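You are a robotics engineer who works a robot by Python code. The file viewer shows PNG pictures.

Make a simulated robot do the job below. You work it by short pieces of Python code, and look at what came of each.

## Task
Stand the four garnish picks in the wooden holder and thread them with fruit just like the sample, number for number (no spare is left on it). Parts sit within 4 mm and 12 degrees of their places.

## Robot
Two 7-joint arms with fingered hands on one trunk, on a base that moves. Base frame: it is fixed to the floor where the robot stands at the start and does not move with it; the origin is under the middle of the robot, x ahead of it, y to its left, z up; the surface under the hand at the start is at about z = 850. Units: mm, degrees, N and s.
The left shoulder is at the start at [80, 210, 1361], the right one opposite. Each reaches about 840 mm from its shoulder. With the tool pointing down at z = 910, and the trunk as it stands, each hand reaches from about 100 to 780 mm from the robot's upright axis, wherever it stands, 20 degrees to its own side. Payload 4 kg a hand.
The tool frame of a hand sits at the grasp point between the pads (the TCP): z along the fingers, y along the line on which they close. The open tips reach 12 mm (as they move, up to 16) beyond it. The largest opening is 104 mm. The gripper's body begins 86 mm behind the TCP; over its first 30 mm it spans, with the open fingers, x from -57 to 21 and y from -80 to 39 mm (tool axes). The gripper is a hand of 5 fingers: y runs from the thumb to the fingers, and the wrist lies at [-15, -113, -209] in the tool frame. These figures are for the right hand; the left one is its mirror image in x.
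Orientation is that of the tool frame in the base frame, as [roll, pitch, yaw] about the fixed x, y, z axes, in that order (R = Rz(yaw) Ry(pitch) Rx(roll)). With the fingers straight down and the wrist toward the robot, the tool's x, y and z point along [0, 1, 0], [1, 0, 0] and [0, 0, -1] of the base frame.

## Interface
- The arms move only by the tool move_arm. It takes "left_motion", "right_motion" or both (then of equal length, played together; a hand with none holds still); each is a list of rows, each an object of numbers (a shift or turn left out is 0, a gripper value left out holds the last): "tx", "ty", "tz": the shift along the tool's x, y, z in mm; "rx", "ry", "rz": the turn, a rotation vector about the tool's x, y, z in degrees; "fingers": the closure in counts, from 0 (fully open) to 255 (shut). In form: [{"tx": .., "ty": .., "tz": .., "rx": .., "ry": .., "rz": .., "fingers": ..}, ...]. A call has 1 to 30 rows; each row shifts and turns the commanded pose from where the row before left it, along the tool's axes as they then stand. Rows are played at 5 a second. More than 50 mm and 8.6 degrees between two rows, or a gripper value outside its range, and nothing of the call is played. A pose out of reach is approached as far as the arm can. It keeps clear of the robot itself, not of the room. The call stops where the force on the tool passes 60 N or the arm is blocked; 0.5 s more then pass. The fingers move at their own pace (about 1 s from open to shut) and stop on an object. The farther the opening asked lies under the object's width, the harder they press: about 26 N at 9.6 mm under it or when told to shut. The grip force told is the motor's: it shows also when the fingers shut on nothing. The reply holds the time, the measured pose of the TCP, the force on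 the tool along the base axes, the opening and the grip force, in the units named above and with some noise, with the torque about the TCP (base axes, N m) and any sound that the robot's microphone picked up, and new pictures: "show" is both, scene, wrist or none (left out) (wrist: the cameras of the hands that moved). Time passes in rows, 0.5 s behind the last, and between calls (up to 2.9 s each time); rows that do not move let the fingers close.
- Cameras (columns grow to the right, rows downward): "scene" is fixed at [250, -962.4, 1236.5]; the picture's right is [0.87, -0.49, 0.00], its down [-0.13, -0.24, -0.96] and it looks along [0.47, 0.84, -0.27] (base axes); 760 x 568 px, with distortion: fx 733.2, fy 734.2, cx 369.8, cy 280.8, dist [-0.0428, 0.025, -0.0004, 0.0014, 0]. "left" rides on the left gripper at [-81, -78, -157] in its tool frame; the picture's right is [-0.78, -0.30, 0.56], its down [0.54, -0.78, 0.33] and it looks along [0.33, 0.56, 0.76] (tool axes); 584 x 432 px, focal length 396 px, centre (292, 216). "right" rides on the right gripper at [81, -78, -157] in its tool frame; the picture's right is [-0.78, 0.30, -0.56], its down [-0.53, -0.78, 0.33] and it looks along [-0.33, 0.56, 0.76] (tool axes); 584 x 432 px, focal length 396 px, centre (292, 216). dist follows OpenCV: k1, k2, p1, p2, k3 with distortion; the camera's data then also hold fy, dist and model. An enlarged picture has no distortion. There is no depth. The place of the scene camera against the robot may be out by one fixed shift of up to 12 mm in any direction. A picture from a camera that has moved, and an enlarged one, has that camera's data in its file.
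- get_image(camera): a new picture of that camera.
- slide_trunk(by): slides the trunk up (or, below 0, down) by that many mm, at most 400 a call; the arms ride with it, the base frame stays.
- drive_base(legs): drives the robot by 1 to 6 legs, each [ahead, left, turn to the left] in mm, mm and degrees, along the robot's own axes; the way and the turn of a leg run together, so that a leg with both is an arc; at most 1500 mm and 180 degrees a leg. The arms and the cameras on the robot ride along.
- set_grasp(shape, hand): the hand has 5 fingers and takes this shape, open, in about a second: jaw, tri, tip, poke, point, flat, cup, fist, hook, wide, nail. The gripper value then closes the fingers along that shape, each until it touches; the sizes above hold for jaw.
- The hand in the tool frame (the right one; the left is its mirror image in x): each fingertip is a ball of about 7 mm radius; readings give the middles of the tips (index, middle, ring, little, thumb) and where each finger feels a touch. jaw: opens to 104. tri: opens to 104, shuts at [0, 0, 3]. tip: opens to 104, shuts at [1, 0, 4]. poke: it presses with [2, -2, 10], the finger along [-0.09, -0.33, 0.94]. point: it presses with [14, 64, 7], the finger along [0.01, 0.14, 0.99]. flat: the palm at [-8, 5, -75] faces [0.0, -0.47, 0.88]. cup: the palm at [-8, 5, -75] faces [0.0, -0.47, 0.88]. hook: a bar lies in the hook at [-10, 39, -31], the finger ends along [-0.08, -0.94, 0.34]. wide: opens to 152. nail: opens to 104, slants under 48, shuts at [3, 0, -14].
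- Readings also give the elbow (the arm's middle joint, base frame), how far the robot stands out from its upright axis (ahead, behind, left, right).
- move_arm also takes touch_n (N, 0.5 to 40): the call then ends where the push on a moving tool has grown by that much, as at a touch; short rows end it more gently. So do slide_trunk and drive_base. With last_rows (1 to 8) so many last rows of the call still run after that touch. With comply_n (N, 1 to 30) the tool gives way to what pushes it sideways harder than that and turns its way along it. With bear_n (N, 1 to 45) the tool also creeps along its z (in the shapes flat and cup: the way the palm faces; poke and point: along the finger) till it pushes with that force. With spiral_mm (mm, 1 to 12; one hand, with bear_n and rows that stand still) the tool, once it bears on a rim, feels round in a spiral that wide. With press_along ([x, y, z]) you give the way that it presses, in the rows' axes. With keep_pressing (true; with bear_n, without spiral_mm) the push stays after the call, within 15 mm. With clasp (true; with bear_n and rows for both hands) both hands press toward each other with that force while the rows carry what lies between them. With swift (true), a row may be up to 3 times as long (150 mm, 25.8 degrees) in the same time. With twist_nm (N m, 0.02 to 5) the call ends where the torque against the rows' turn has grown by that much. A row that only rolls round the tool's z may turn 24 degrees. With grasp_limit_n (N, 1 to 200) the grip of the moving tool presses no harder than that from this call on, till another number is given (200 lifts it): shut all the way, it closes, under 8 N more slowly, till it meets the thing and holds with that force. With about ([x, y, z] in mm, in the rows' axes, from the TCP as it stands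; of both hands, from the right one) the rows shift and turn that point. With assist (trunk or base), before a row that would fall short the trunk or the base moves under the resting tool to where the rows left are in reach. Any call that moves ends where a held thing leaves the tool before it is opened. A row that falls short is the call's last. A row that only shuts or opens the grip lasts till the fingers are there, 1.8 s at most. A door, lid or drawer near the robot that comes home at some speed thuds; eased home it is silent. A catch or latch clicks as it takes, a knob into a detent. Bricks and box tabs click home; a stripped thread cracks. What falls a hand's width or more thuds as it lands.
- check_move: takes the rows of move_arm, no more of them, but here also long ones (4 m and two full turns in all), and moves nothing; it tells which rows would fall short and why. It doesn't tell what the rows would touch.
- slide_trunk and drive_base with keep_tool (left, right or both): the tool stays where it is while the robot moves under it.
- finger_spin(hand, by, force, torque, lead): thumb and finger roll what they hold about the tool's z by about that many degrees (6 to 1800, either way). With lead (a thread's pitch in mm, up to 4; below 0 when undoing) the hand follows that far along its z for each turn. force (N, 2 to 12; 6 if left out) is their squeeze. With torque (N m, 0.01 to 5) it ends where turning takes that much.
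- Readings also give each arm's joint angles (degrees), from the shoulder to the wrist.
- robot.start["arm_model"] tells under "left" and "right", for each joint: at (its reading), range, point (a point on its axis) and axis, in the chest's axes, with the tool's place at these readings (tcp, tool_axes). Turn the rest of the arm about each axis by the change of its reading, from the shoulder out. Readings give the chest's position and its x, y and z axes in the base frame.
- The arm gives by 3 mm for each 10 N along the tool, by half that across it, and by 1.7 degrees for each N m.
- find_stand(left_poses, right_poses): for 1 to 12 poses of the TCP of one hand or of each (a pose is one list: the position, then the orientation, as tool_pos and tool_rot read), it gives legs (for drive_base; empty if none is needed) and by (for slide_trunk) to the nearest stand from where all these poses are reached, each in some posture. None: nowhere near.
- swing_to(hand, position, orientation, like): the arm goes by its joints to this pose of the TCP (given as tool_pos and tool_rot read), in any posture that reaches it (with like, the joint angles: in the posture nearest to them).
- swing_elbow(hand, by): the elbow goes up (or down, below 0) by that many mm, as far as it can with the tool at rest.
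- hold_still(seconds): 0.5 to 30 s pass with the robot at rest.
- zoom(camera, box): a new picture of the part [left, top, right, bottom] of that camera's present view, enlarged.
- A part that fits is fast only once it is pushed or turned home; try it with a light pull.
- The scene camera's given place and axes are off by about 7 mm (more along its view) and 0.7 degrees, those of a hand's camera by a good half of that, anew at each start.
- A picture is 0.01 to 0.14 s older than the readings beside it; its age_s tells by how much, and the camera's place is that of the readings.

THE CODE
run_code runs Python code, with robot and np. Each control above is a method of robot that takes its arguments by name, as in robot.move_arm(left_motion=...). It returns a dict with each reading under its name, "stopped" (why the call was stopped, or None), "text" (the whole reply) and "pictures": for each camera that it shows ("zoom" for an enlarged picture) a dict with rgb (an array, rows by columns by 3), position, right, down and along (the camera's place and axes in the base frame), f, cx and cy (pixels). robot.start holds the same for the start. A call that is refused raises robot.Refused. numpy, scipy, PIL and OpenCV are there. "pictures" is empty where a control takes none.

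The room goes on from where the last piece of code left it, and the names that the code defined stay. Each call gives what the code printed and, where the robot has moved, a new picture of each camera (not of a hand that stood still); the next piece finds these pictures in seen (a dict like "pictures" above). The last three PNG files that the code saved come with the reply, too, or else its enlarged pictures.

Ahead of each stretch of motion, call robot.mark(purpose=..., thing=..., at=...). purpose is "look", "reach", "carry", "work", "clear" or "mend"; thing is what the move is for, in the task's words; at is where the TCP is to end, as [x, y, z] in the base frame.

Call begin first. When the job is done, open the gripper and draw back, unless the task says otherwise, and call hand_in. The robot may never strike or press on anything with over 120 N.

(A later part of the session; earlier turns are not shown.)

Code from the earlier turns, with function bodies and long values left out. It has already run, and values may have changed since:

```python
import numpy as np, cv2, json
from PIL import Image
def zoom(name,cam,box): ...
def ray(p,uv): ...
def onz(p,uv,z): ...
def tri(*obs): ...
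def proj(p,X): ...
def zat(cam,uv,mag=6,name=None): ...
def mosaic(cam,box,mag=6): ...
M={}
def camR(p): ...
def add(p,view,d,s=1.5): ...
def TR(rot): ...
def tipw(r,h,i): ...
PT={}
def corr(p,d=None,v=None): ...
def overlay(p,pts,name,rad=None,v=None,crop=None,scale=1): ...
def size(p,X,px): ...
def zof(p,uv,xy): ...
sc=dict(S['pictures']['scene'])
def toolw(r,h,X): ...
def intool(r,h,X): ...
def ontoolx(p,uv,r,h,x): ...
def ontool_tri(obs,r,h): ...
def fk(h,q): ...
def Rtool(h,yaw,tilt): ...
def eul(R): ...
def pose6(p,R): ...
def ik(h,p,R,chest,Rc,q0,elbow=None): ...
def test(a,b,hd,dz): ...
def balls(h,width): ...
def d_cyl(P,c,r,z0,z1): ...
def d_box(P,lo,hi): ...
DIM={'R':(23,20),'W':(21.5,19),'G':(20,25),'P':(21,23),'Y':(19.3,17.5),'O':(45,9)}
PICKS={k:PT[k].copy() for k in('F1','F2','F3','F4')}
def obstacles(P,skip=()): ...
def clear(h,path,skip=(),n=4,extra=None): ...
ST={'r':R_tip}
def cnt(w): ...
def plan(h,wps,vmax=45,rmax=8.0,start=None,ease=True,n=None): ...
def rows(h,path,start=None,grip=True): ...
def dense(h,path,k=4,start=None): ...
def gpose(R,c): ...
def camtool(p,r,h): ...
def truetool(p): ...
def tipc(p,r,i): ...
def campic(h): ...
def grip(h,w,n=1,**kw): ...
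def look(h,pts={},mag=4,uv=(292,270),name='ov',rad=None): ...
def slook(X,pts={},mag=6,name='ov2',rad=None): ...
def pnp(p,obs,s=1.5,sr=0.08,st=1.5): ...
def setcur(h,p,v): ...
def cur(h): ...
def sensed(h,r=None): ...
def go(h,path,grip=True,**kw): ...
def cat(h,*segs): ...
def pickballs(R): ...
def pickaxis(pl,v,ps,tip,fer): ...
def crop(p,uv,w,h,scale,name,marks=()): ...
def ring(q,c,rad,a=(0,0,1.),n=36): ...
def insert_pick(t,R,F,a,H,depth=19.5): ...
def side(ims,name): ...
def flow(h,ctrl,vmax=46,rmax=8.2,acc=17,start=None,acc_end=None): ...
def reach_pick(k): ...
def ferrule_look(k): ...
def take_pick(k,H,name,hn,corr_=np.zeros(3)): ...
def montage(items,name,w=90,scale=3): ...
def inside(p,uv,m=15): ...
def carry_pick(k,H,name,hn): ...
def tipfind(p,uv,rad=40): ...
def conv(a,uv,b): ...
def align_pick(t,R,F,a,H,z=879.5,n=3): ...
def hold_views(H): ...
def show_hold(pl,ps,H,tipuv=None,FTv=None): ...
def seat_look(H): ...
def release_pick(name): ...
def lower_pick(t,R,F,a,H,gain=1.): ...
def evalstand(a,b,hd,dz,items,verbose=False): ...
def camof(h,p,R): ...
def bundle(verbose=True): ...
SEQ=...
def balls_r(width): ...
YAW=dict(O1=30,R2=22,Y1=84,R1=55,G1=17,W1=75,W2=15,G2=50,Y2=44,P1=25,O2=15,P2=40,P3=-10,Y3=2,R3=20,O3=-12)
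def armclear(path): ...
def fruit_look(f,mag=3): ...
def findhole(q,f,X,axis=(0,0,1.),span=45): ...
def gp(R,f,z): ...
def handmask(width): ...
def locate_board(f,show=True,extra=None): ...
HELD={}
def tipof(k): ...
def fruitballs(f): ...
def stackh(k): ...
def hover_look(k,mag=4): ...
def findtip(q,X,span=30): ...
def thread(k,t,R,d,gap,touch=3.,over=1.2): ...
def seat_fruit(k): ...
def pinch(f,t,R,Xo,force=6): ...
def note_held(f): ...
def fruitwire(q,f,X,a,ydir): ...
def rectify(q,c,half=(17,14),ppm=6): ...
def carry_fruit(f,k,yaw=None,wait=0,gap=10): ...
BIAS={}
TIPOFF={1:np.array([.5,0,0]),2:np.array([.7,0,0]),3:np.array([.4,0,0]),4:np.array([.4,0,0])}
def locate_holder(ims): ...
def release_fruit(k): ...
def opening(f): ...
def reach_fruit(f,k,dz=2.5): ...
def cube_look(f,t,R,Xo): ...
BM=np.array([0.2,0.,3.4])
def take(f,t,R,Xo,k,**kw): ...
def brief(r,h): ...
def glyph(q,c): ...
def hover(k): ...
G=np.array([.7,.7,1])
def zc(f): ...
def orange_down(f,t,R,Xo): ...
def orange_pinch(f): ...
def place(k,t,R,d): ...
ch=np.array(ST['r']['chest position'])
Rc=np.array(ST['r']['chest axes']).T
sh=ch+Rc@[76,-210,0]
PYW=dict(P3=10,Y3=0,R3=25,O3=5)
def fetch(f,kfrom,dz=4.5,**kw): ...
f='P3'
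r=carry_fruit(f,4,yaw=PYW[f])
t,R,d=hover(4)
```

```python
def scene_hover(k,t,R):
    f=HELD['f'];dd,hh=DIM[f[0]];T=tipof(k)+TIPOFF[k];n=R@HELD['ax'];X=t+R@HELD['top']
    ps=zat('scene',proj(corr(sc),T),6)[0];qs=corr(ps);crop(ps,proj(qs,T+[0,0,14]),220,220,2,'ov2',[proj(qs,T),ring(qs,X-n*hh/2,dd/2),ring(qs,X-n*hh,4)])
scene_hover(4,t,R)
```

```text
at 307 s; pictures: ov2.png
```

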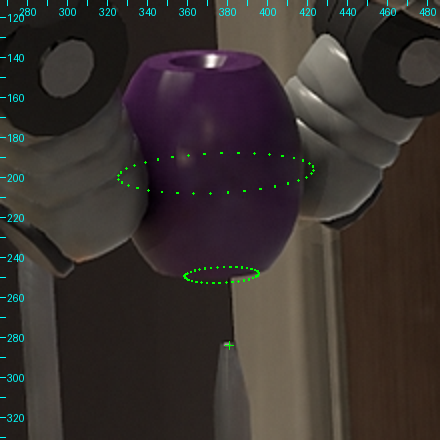

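```python
place(4,t,R,np.array([1.1,-.4,d[2]]))
f='Y3';t,R,Xo=reach_fruit(f,4,dz=4.5);cube_look(f,t,R,Xo)
```

```text
t 313.3  pos [510.2, -46.4, 906.1] F [-0.5, 0.1, 1.3] w 14.1 grip 2.8 E [149.8, -294.3, 1106.1] q6 -43.5 ['right_touch: [[0.4, 11.3, 2.3], -, -, -, [0.7, -8.4, 2.8]]']
  sensed [509.5 -45.4 906. ] err [-1.5  0.5  0.4] [-0.01, 0.03, 0.07]
underside - seat [-0.2  0.6 -0.4]
t 315.2  pos [511.2, -45.6, 908.6] F [-0.7, -0.7, 0.0] w 30.2 grip 0.0 E [146.3, -293.2, 1106.5] q6 -44.0 []
  sensed [510.5 -45.2 908.6] err [-0.5  0.8 -0.5] [-0.09, 0.03, 0.05]
16 [(13.0, 'K4s', 0, 0), (14.7, 'W3', 60, 3), (16.4, 'K4f', 0, 0), (26.4, 'holder', 0, 1)] [(2.5, 'Y3', 60, 1), (4.7, 'P3', 0, 0)] ((120, 'K4s', 0), 'q6 -79 q4 51 err 0')
every row is in reach
t 319.1  pos [764.3, -424.7, 876.6] F [0.1, 0.0, -1.0] w 30.2 grip 0.1 E [437.0, -309.3, 1092.8] q6 -70.5 []
  sensed [ 763.8 -424.1  877.3] err [-0.8  0.2 -1.4] [0.18, -0.09, 0.17]
pnp [-1.05, 0.95, -0.53, 0.02, 0.02, 0.01] res [-0.3, 0.1]
tool [ 762.2 -422.5  877.5] sensed-tool [ 1.6 -1.6 -0.2] fruit [ 764.6 -422.9  877.6] [ 0. -0.  0.] ['Y3']
offset [ 2.4 -1.8 -3.3] in tool [-1.7  2.4 -0.7]
at 319 s; pictures: scene, right, seat.png, ov.png, ov2.png
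```

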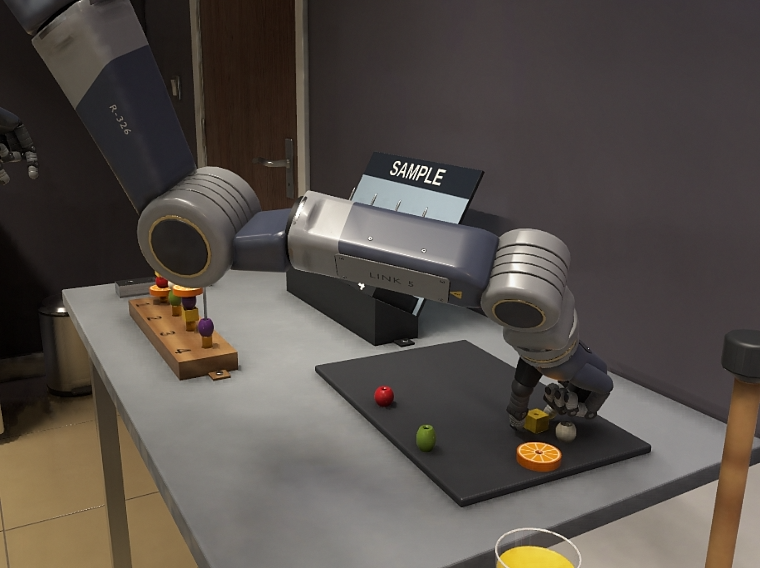

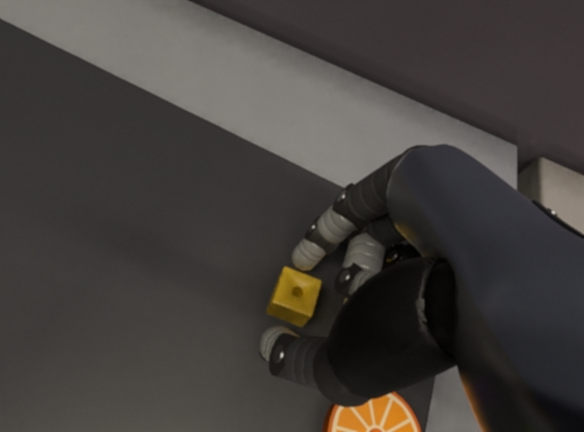

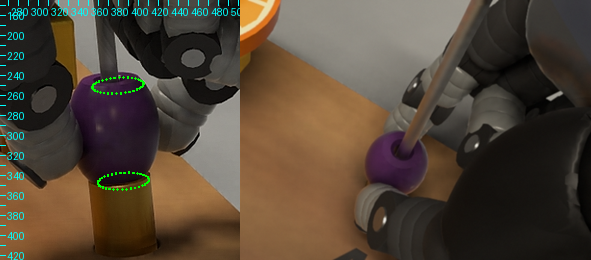

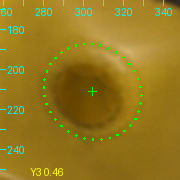

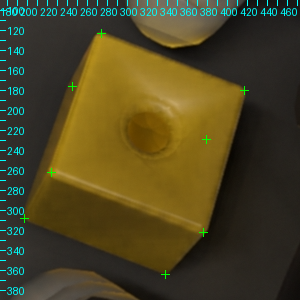

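```python
t,R,d=take(f,t,R,Xo,4,yaw=PYW[f]);scene_hover(4,t,R)
```

```text
t 319.8  pos [768.1, -425.3, 875.5] F [-1.3, -0.4, 0.1] w 30.2 grip 0.1 E [441.0, -309.4, 1100.5] q6 -69.8 []
  sensed [ 767.8 -425.5  875.8] err [ 3.2 -1.2  1.6] [0.12, 0.07, -0.07]
t 321.1  pos [767.8, -425.1, 875.4] F [0.3, -1.2, -0.5] w 15.5 grip 6.0 E [441.0, -309.4, 1100.5] q6 -69.8 ['right_touch: [[1.2, 8.0, 4.0], -, -, -, [0.2, -12.0, 2.8]]']
top in tool [ 1.4 -1.4 -2.3] from pinch [-0.9 -1.4 -0.3]
18 [(8.1, 'K4s', 66, 99), (16.3, 'W3', 0, 99), (36.0, 'O3', 0, 1), (68.2, 'K3s', 66, 99)] ((150, 'G3', 0), 'q6 -85 q4 51 err 0')
every row is in reach
t 326.0  pos [515.7, -47.1, 1030.0] F [-0.6, -0.6, 0.2] w 12.3 grip 6.1 E [214.2, -328.9, 1078.3] q6 -74.1 ['right_touch: [[1.5, 9.1, 5.6], -, -, -, [-0.8, -10.7, 3.4]]']
  sensed [ 515.9  -46.4 1029.8] err [ 2.5 -0.2 -1.9] [0.09, -0.2, 0.04]
numeral 2 [-0.3 -1.8  0. ] 1.02
numeral 3 [-0.  -1.8  0. ] 1.03
numeral 4 skipped 132.30555555555554
top moved in pinch [0.7 0.2 0.3] score 0.79
tool [ 516.   -45.2 1029.8] vs command [ 2.6  1.  -1.8] underside->tip [-2.4 -1.8 -7.2] lean [-0.2 -0.1]
at 326 s; pictures: scene, right, held.png, ov.png, ov2.png
```

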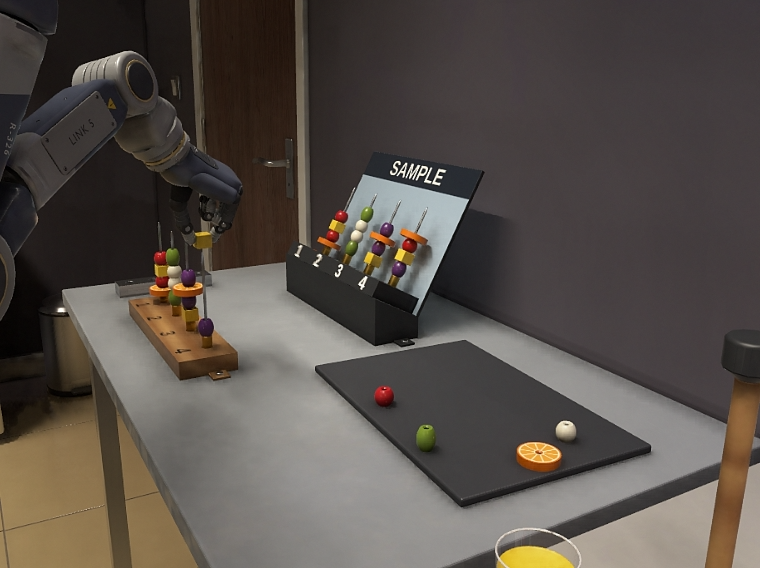

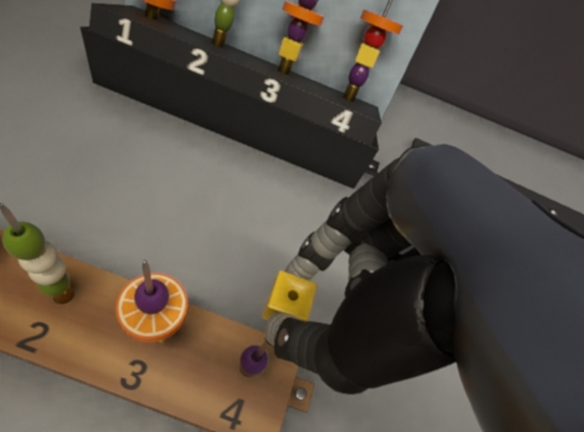

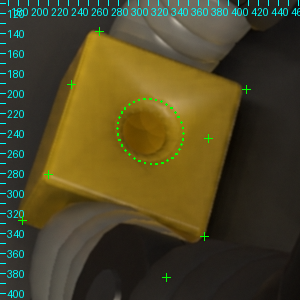

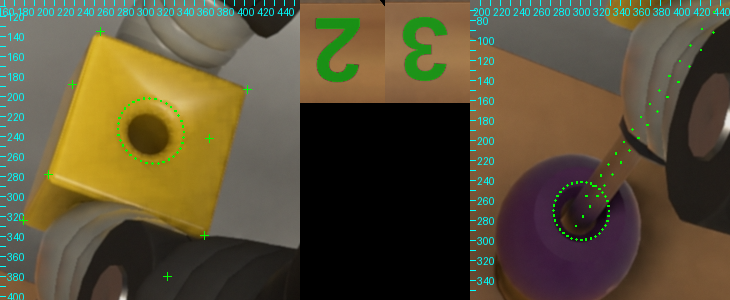

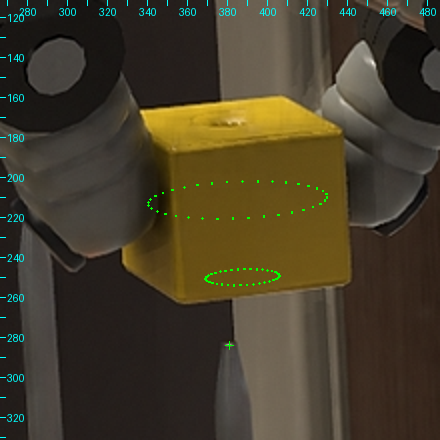

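```python
place(4,t,R,np.array([-1.6,-1.4,d[2]]))
t,R,d=fetch('R3',4,yaw=PYW['R3']);scene_hover(4,t,R)
```

```text
t 331.9  pos [513.7, -48.5, 930.1] F [0.0, 0.3, 1.5] w 12.6 grip 6.2 E [179.2, -346.0, 1097.1] q6 -50.7 ['right_touch: [[1.4, 8.6, 4.6], -, -, -, [1.1, -11.4, 3.8]]']
  sensed [513.1 -48.2 929.7] err [-1.3 -1.6  0.9] [-0.0, -0.01, -0.06]
underside - seat [-0.2 -1.3  0.1]
t 333.8  pos [513.6, -47.8, 931.4] F [1.0, 0.2, 1.0] w 31.1 grip 0.0 E [180.1, -344.1, 1092.8] q6 -51.5 []
  sensed [513.7 -47.1 931.9] err [-0.7 -0.5 -0.4] [0.03, 0.02, -0.03]
13 [(11.7, 'K4s', 0, 1), (13.3, 'P3', 0, 1), (35.6, 'K4f', 0, 1), (49.0, 'holder', 0, 1)] [(2.3, 'Y3', 0, 1), (5.0, 'R3', 44, 1)] ((132, 'K4s', 0), 'q6 -88 q4 79 err 0')
every row is in reach
t 337.1  pos [651.9, -293.6, 880.9] F [0.5, 0.2, 0.1] w 34.1 grip 0.0 E [358.6, -228.3, 1069.9] q6 -87.6 []
  sensed [ 650.7 -293.4  880.8] err [ 0.8 -2.6  2.1] [-0.47, 0.16, -0.15]
pnp [0.46, 0.71, 0.25, 0.01, -0.01, 0.01] res [-0.0, -0.2]
tool [ 650.  -292.4  880.9] sensed-tool [ 0.7 -0.9 -0.1] fruit [ 649.3 -289.5  879.9] [-0. -0.  0.] ['R3']
offset [-0.1  1.7 -6.7] in tool [1.5 0.6 0.6]
t 337.9  pos [648.8, -290.9, 872.8] F [0.3, 0.4, 0.7] w 34.1 grip 0.1 E [354.9, -226.3, 1070.0] q6 -86.0 []
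  sensed [ 648.7 -291.2  873. ] err [-1.2 -0.5 -1.2] [-0.01, 0.07, -0.1]
t 339.6  pos [649.4, -291.4, 874.3] F [0.7, 0.4, -0.4] w 17.3 grip 5.4 E [354.9, -226.3, 1070.0] q6 -86.1 ['right_touch: [[0.3, 10.7, 3.1], -, -, -, [-1.8, -10.6, 2.9]]']
top in tool [ 1.2  0.3 -5.7] from pinch [-2.1  0.3 -0.8]
15 [(7.5, 'K4s', 54, 99), (62.7, 'G3', 0, 4), (64.2, 'K3s', 54, 0), (80.5, 'P2', 54, 99)] ((135, 'G3', 0), 'q6 -94 q4 80 err 0')
every row is in reach
t 343.1  pos [508.8, -44.8, 1030.6] F [0.5, -0.2, -0.6] w 18.7 grip 5.9 E [249.8, -353.0, 1076.2] q6 -74.2 ['right_touch: [[0.6, 10.8, 3.1], -, -, -, [-1.5, -10.3, 2.5]]']
  sensed [ 508.4  -45.  1031. ] err [-3.   0.1  0. ] [-0.07, -0.0, 0.09]
numeral 1 [-0.  -2.7  0. ] 1.0
numeral 2 [ 0.  -2.5  0. ] 1.01
numeral 3 [ 0.2 -2.4  0. ] 1.02
numeral 4 [ 0.4 -2.3  0. ] 1.05
top moved in pinch [-0.6 -0.1 -0.2] score 0.66
tool [ 508.1  -43.  1031.3] vs command [-3.4  2.   0.3] underside->tip [ 3.6 -1.4 -9.3] lean [0. 0.]
at 343 s; pictures: scene, right, held.png, ov.png, ov2.png
```

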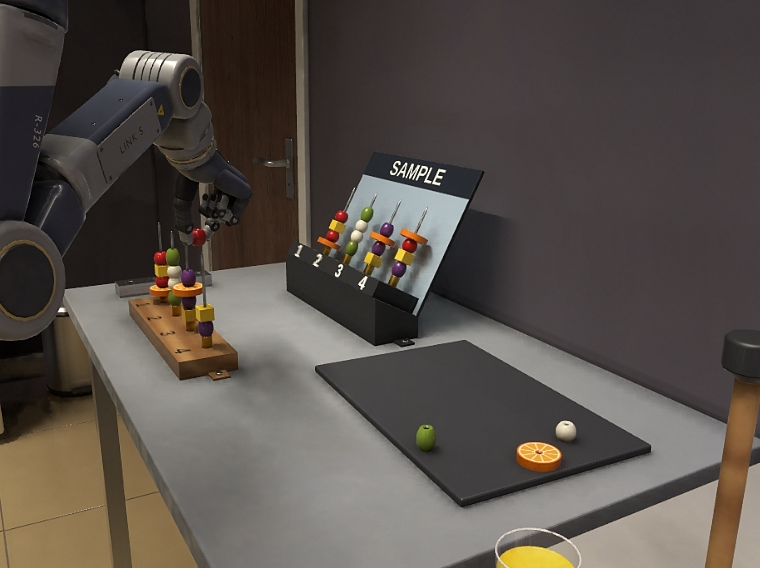

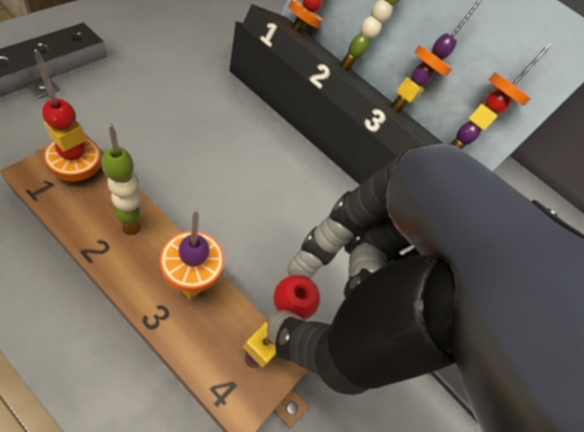

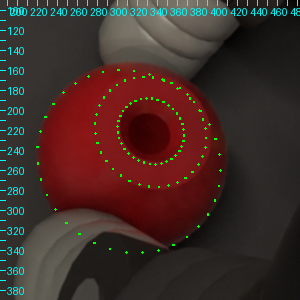

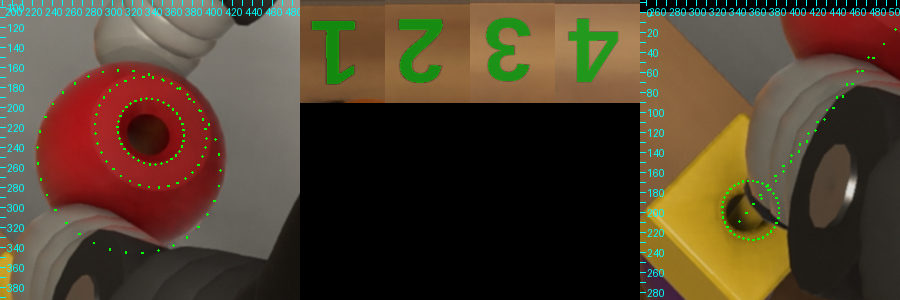

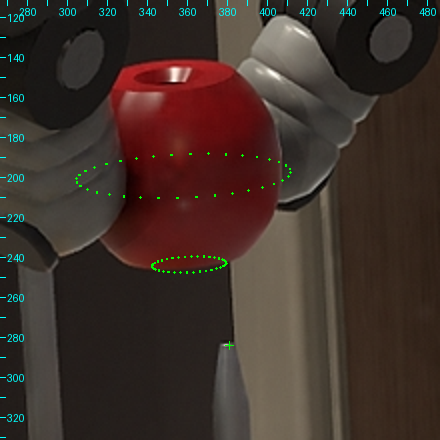

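```python
place(4,t,R,np.array([3.3,-1.2,d[2]]))
f='O3';t,R,Xo=reach_fruit(f,4,dz=5)
```

```text
t 348.1  pos [511.8, -47.1, 946.7] F [-0.1, -0.3, -0.2] w 18.7 grip 5.1 E [236.4, -384.0, 1090.6] q6 -54.4 ['right_touch: [[-1.2, 10.9, 1.6], -, -, -, [-1.8, -10.9, 3.0]]']
  sensed [512.3 -46.1 946.9] err [ 0.9 -1.8  1.3] [0.0, -0.07, -0.01]
underside - seat [ 1.  -1.7  0.5]
t 350.0  pos [512.6, -46.3, 950.5] F [0.2, -0.7, -0.6] w 33.8 grip 0.0 E [233.7, -381.5, 1089.6] q6 -55.0 []
  sensed [512.7 -45.8 950.9] err [ 1.3 -1.6  1.7] [-0.0, -0.11, -0.08]
17 [(15.0, 'K4s', 0, 2), (16.4, 'W3', 60, 0), (16.4, 'Y3', 0, 1), (32.0, 'P3', 0, 1)] [(6.2, 'O3', 64, 1), (7.8, 'R3', 0, 1)] ((143, 'K4s', 0), 'q6 -79 q4 68 err 0')
every row is in reach
t 353.7  pos [720.8, -480.2, 877.1] F [0.0, 0.0, 0.5] w 52.8 grip 0.1 E [307.0, -433.1, 1111.8] q6 -45.4 []
  sensed [ 720.7 -479.   877.3] err [ 1.2 -0.  -1.3] [0.33, 0.04, 0.19]
pnp [-0.83, 0.06, -0.7, 0.01, 0.02, -0.01] res [-0.4, -0.0, 0.3, 0.3]
tool [ 719.7 -477.7  876.8] sensed-tool [ 0.9 -1.3  0.5] fruit [ 719.6 -478.3  868.7] [ 0.  -0.1  0. ] ['O3', 'W3']
offset [-0.3 -1.3 -3.2] in tool [-1.3 -0.  -0.2]
at 354 s; pictures: scene, right, seat.png, ov.png
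```

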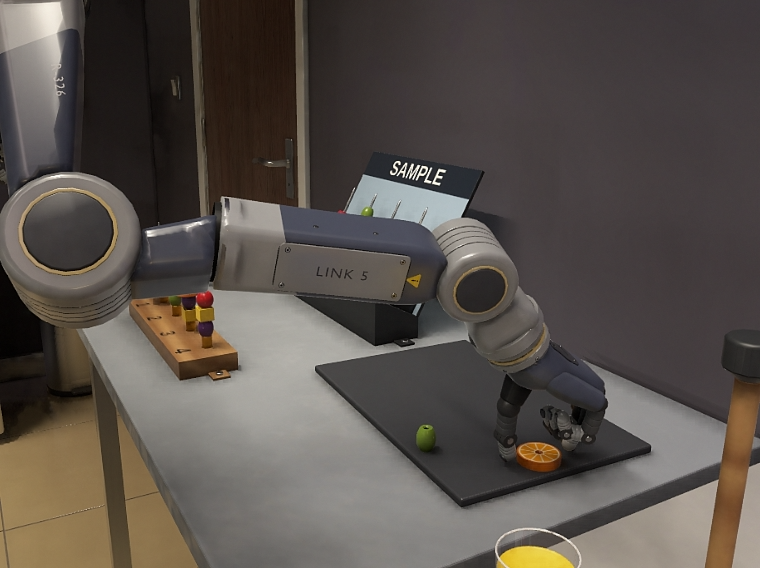

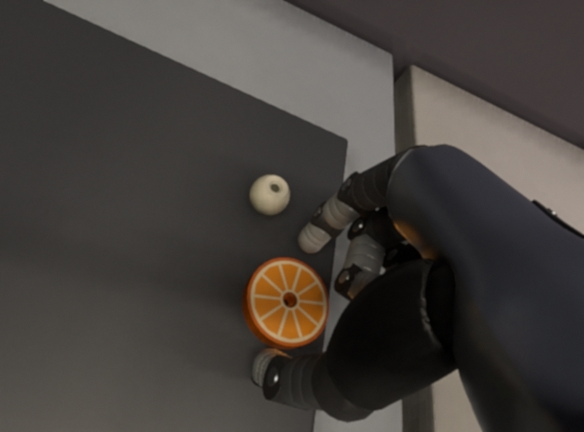

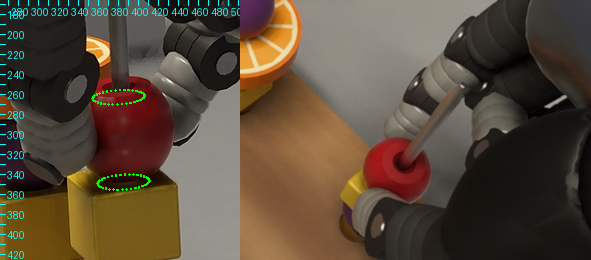

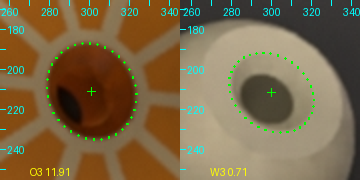

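```python
t,R,Xo=orange_down(f,t,R,Xo);dd=R.T@((Xo-(t+R@BM))*[1,1,0]);assert abs(dd[0])<2.2 and abs(dd[1])<3 and t[2]<873
r=orange_pinch(f);assert 33<r['right_gripper_width']<45 and r['right_finger_force']>2.5
r=carry_fruit(f,4,yaw=PYW[f]);assert not r['stopped']
t,R,d=hover(4);scene_hover(4,t,R)
```

```text
t 354.3  pos [721.5, -478.8, 875.0] F [0.8, -0.1, 0.6] w 52.7 grip 0.1 E [307.1, -435.1, 1112.8] q6 -45.0 []
  sensed [ 722.  -479.8  875. ] err [ 2.5 -0.9  1.1] [-0.04, -0.04, -0.1]
t 355.1  pos [721.8, -479.4, 870.8] F [0.1, -0.1, 2.2] w 52.5 grip 0.0 E [307.7, -437.5, 1111.0] q6 -44.5 ['right_touch: [[-5.4, 35.9, 11.5], -, -, -, [-4.4, -36.2, 10.4]]']
[-0.5, 32.8, 4.4] [0.3, -34.1, 2.4]
pnp [-0.37, 1.19, -0.21, 0.02, 0.01, 0.0] res [-0.3, 0.3, 0.1, -0.3]
tool [ 720.9 -478.1  871.6] sensed-tool [ 0.7 -1.2 -0.3] fruit [ 719.7 -478.2  868.7] [ 0.1 -0.1  0. ] ['O3', 'W3']
offset [-1.4 -0.9  0.5] in tool [-1.1 -1.2 -0.2]
t 356.2  pos [721.9, -479.5, 870.9] F [-0.8, 0.2, 3.1] w 40.4 grip 5.0 E [307.7, -437.5, 1111.0] q6 -44.5 ['right_touch: [[-1.1, 21.7, 6.6], -, -, -, [-3.4, -26.3, 5.9]]']
[-0.6, 26.2, 3.7] [0.2, -29.3, 3.0]
top in tool [-0.6 -1.3  2.6] from pinch [-1.  -1.3 -0.2]
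19 [(8.9, 'K4s', 70, 99), (18.0, 'W3', 0, 0), (55.3, 'K3s', 70, 99), (64.4, 'R3', 70, 99)] ((157, 'table', 6), 'q6 -85 q4 68 err 1')
every row is in reach
t 361.2  pos [512.5, -46.5, 1027.4] F [-1.2, -0.4, 0.4] w 39.7 grip 3.3 E [288.6, -330.6, 1067.0] q6 -89.3 ['right_touch: [[1.1, 20.9, 3.7], -, -, -, [-1.0, -23.8, 3.0]]']
  sensed [ 512.3  -45.5 1027.4] err [-1.1 -0.1 -1. ] [0.18, 0.02, 0.14]
numeral 3 [-0.5 -2.1  0. ] 1.04
numeral 4 [-0.4 -2.1  0. ] 1.06
top moved in pinch [ 0.2 -0.1  0. ] score 13.69
tool [ 512.7  -43.5 1027.3] vs command [-0.6  1.9 -1.1] underside->tip [ 1.1 -2.2 -7.9] lean [ 0.  -0.2]
at 361 s; pictures: scene, right, held.png, ov.png, ov2.png
```

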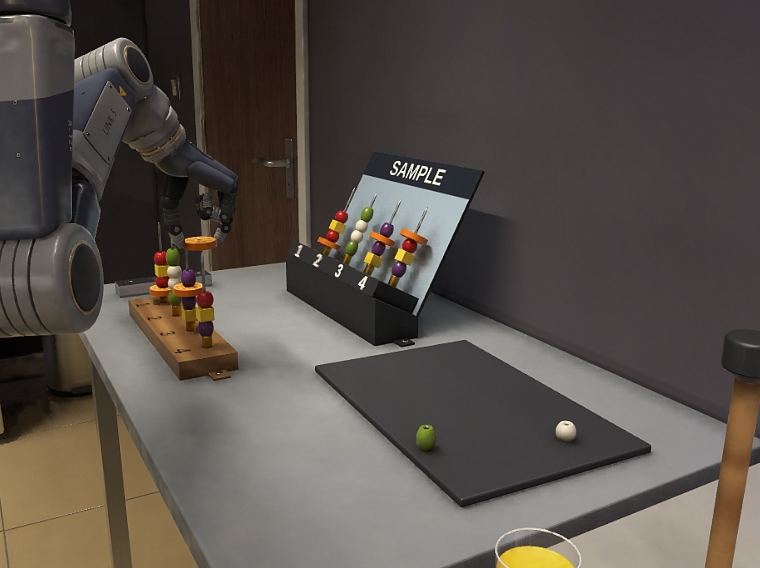

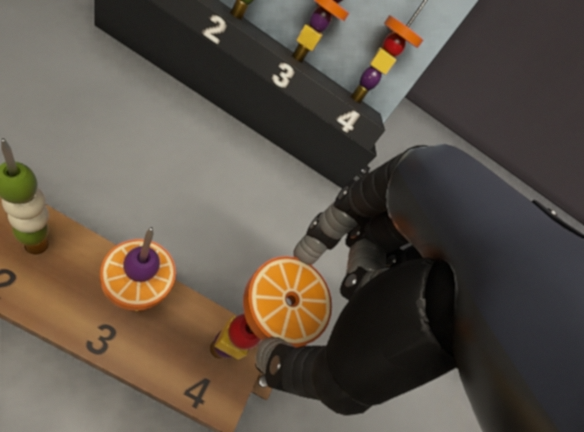

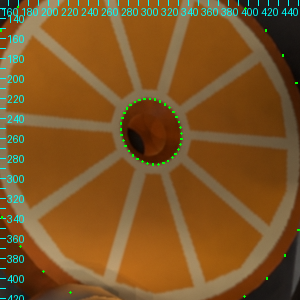

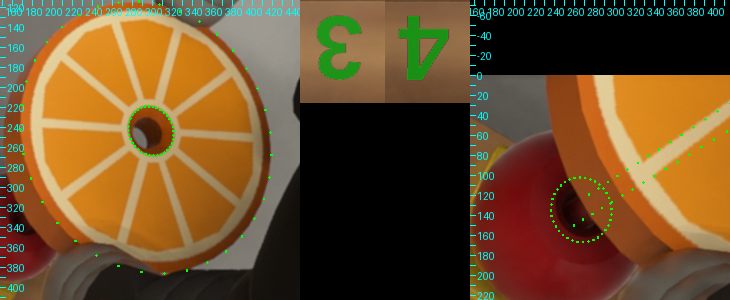

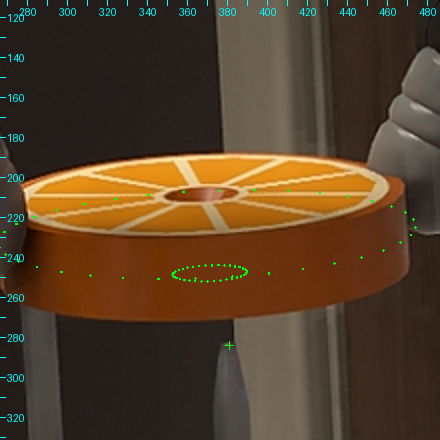

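```python
place(4,t,R,np.array([1.3,-1.8,d[2]]))
p0,R0=cur('right');side_=R0[:,0]*[1,1,0];side_/=np.linalg.norm(side_);pp=np.array([500,-290,1080.]);Rp=Rtool('right',15,10)
path=flow('right',[(p0-side_*26+[0,0,14],R0,56),(p0-side_*80+[0,0,50],R0,70),(pp+[0,50,-25],Rp,90),(pp,Rp,100)],acc=14)
print(len(path),clear('right',dense('right',path)[2:],n=5),armclear(path),robot.check_move(right_motion=rows('right',path))['text'])
```

```text
t 366.0 STOP stopped in row 20 (right hand): the force on the tool changed by as much as was asked; the pos [513.3, -47.0, 964.8] F [0.0, 0.2, 0.7] w 40.5 grip 5.4 E [287.8, -373.1, 1078.6] q6 -76.6 ['right_touch: [[1.0, 21.2, 3.8], -, -, -, [-0.9, -22.8, 2.1]]']
  sensed [513.7 -47.1 964.7] err [-0.3 -1.8  1.6] [-0.05, -0.01, -0.09]
underside - seat [ 0.2 -1.4  0.8]
t 367.7  pos [513.5, -48.9, 967.0] F [-0.7, 1.0, 0.0] w 55.0 grip 0.0 E [287.8, -373.1, 1078.6] q6 -77.1 []
  sensed [513.9 -48.5 966.9] err [ 0.2 -1.4 -1.4] [0.01, -0.03, 0.0]
10 [(5.8, 'O3', 0, 1), (11.3, 'K4s', 0, 2), (19.9, 'R3', 0, 1), (34.6, 'Y3', 0, 1), (50.6, 'P3', 0, 1)] ((153, 'K4s', 0), 'q6 -111 q4 120 err 0') every row is in reach
right fingertips at the last pose, as now bent (base frame): [[534.0, -281.0, 1077.0], [500.0, -308.0, 1125.0], [503.0, -325.0, 1133.0], [504.0, -337.0, 1136.0], [465.0, -299.0, 1078.0]]
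at 368 s; pictures: scene, right, seat.png
```

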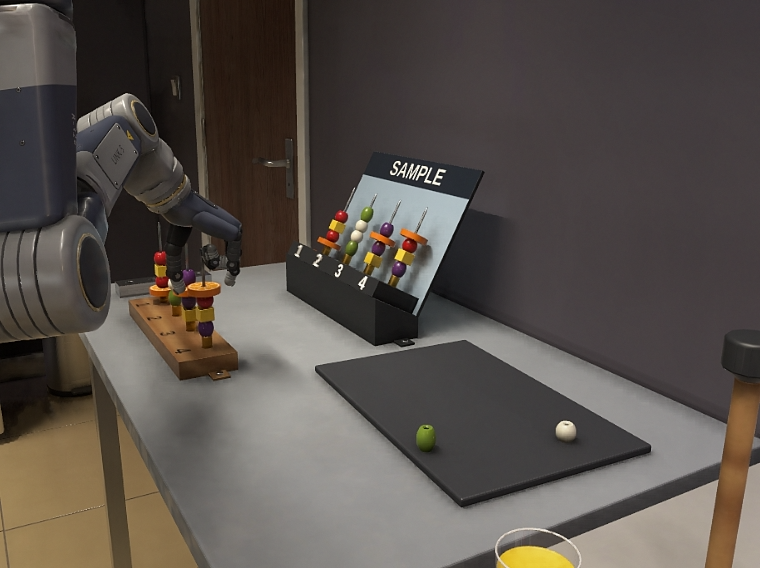

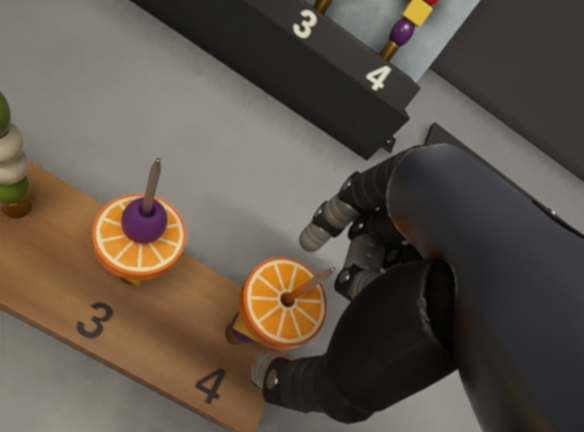

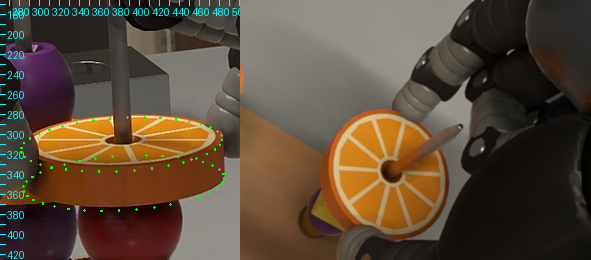

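```python
pp=np.array([545,-235,1075.]);Rp=Rtool('right',20,15)
path=flow('right',[(p0-side_*26+[0,0,14],R0,58),(p0-side_*80+[0,0,50],R0,75),(pp+[-8,40,-22],Rp,95),(pp,Rp,104)],acc=14)
c=clear('right',dense('right',path)[2:],n=5);print(len(path),c,armclear(path));assert c[0][0]>4
robot.mark(purpose='clear',thing='orange slice on pick 4',at=pp.tolist())
r=go('right',path)
M['s_end']=mosaic('scene',[125,205,245,360]);q=corr(M['s_end'])
pts={}
for k in(1,2,3,4):
    pts['t%d'%k]=tipof(k);pts['f%d'%k]=PICKS['K%d'%k]
overlay(M['s_end'],pts,'ov')
M['r_end']=mosaic('right',[0,0,330,400],3);Image.fromarray(M['r_end']['rgb']).save('ov2.png')
```

```text
9 [(5.8, 'O3', 0, 1), (11.2, 'K4s', 0, 2), (20.0, 'R3', 0, 1), (34.6, 'Y3', 0, 1), (50.6, 'P3', 0, 1)] ((153, 'K4s', 0), 'q6 -104 q4 120 err 0')
t 370.5  pos [545.4, -234.5, 1075.5] F [0.1, -0.7, 0.5] w 99.9 grip 0.1 E [222.0, -490.8, 1178.0] q6 -67.2 []
  sensed [ 545.5 -234.  1075.8] err [0.5 1.  0.8] [-0.24, -0.1, -0.35]
at 370 s; pictures: scene, right, ov.png, ov2.png
```

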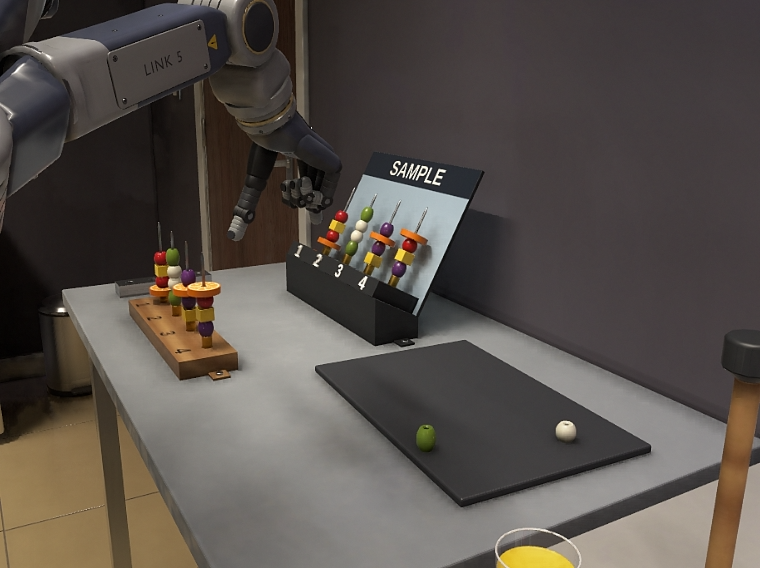

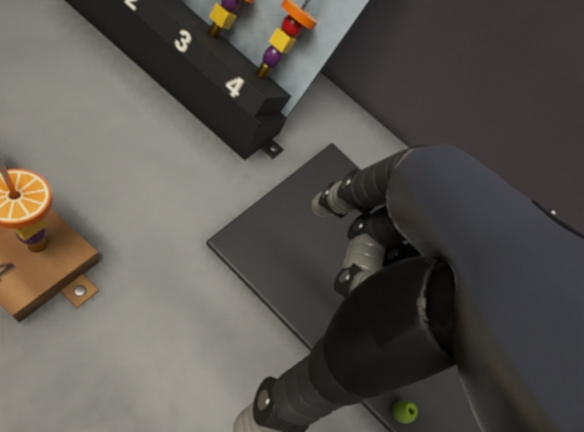

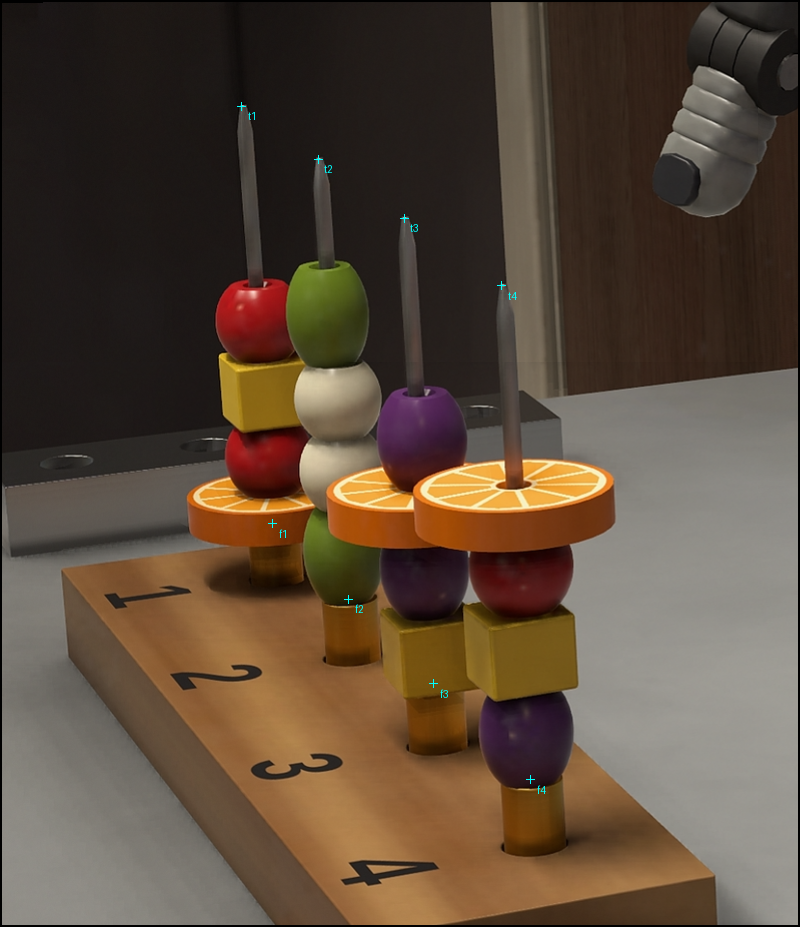

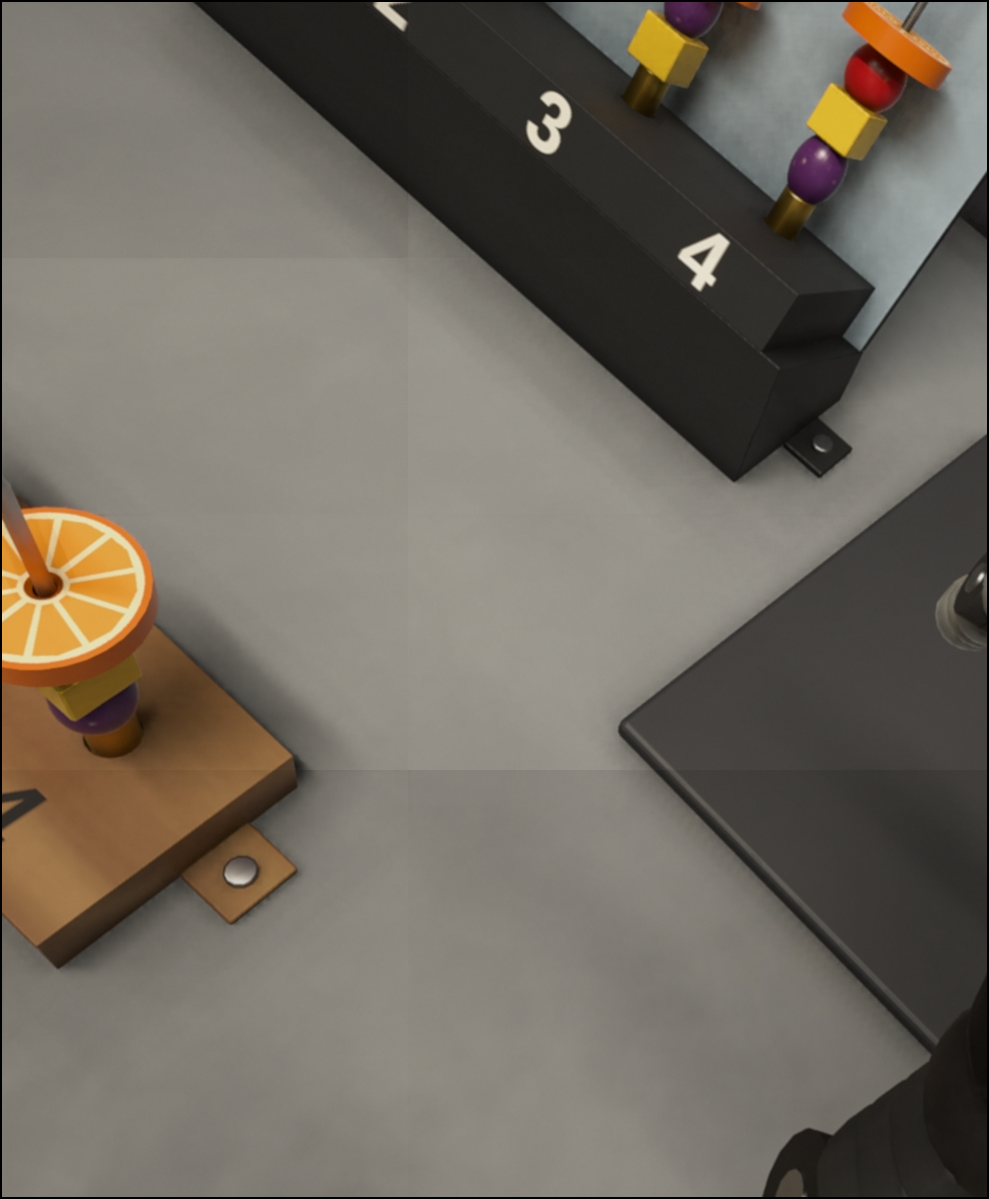

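Request:
hand_in()

```text
Handed in.
```

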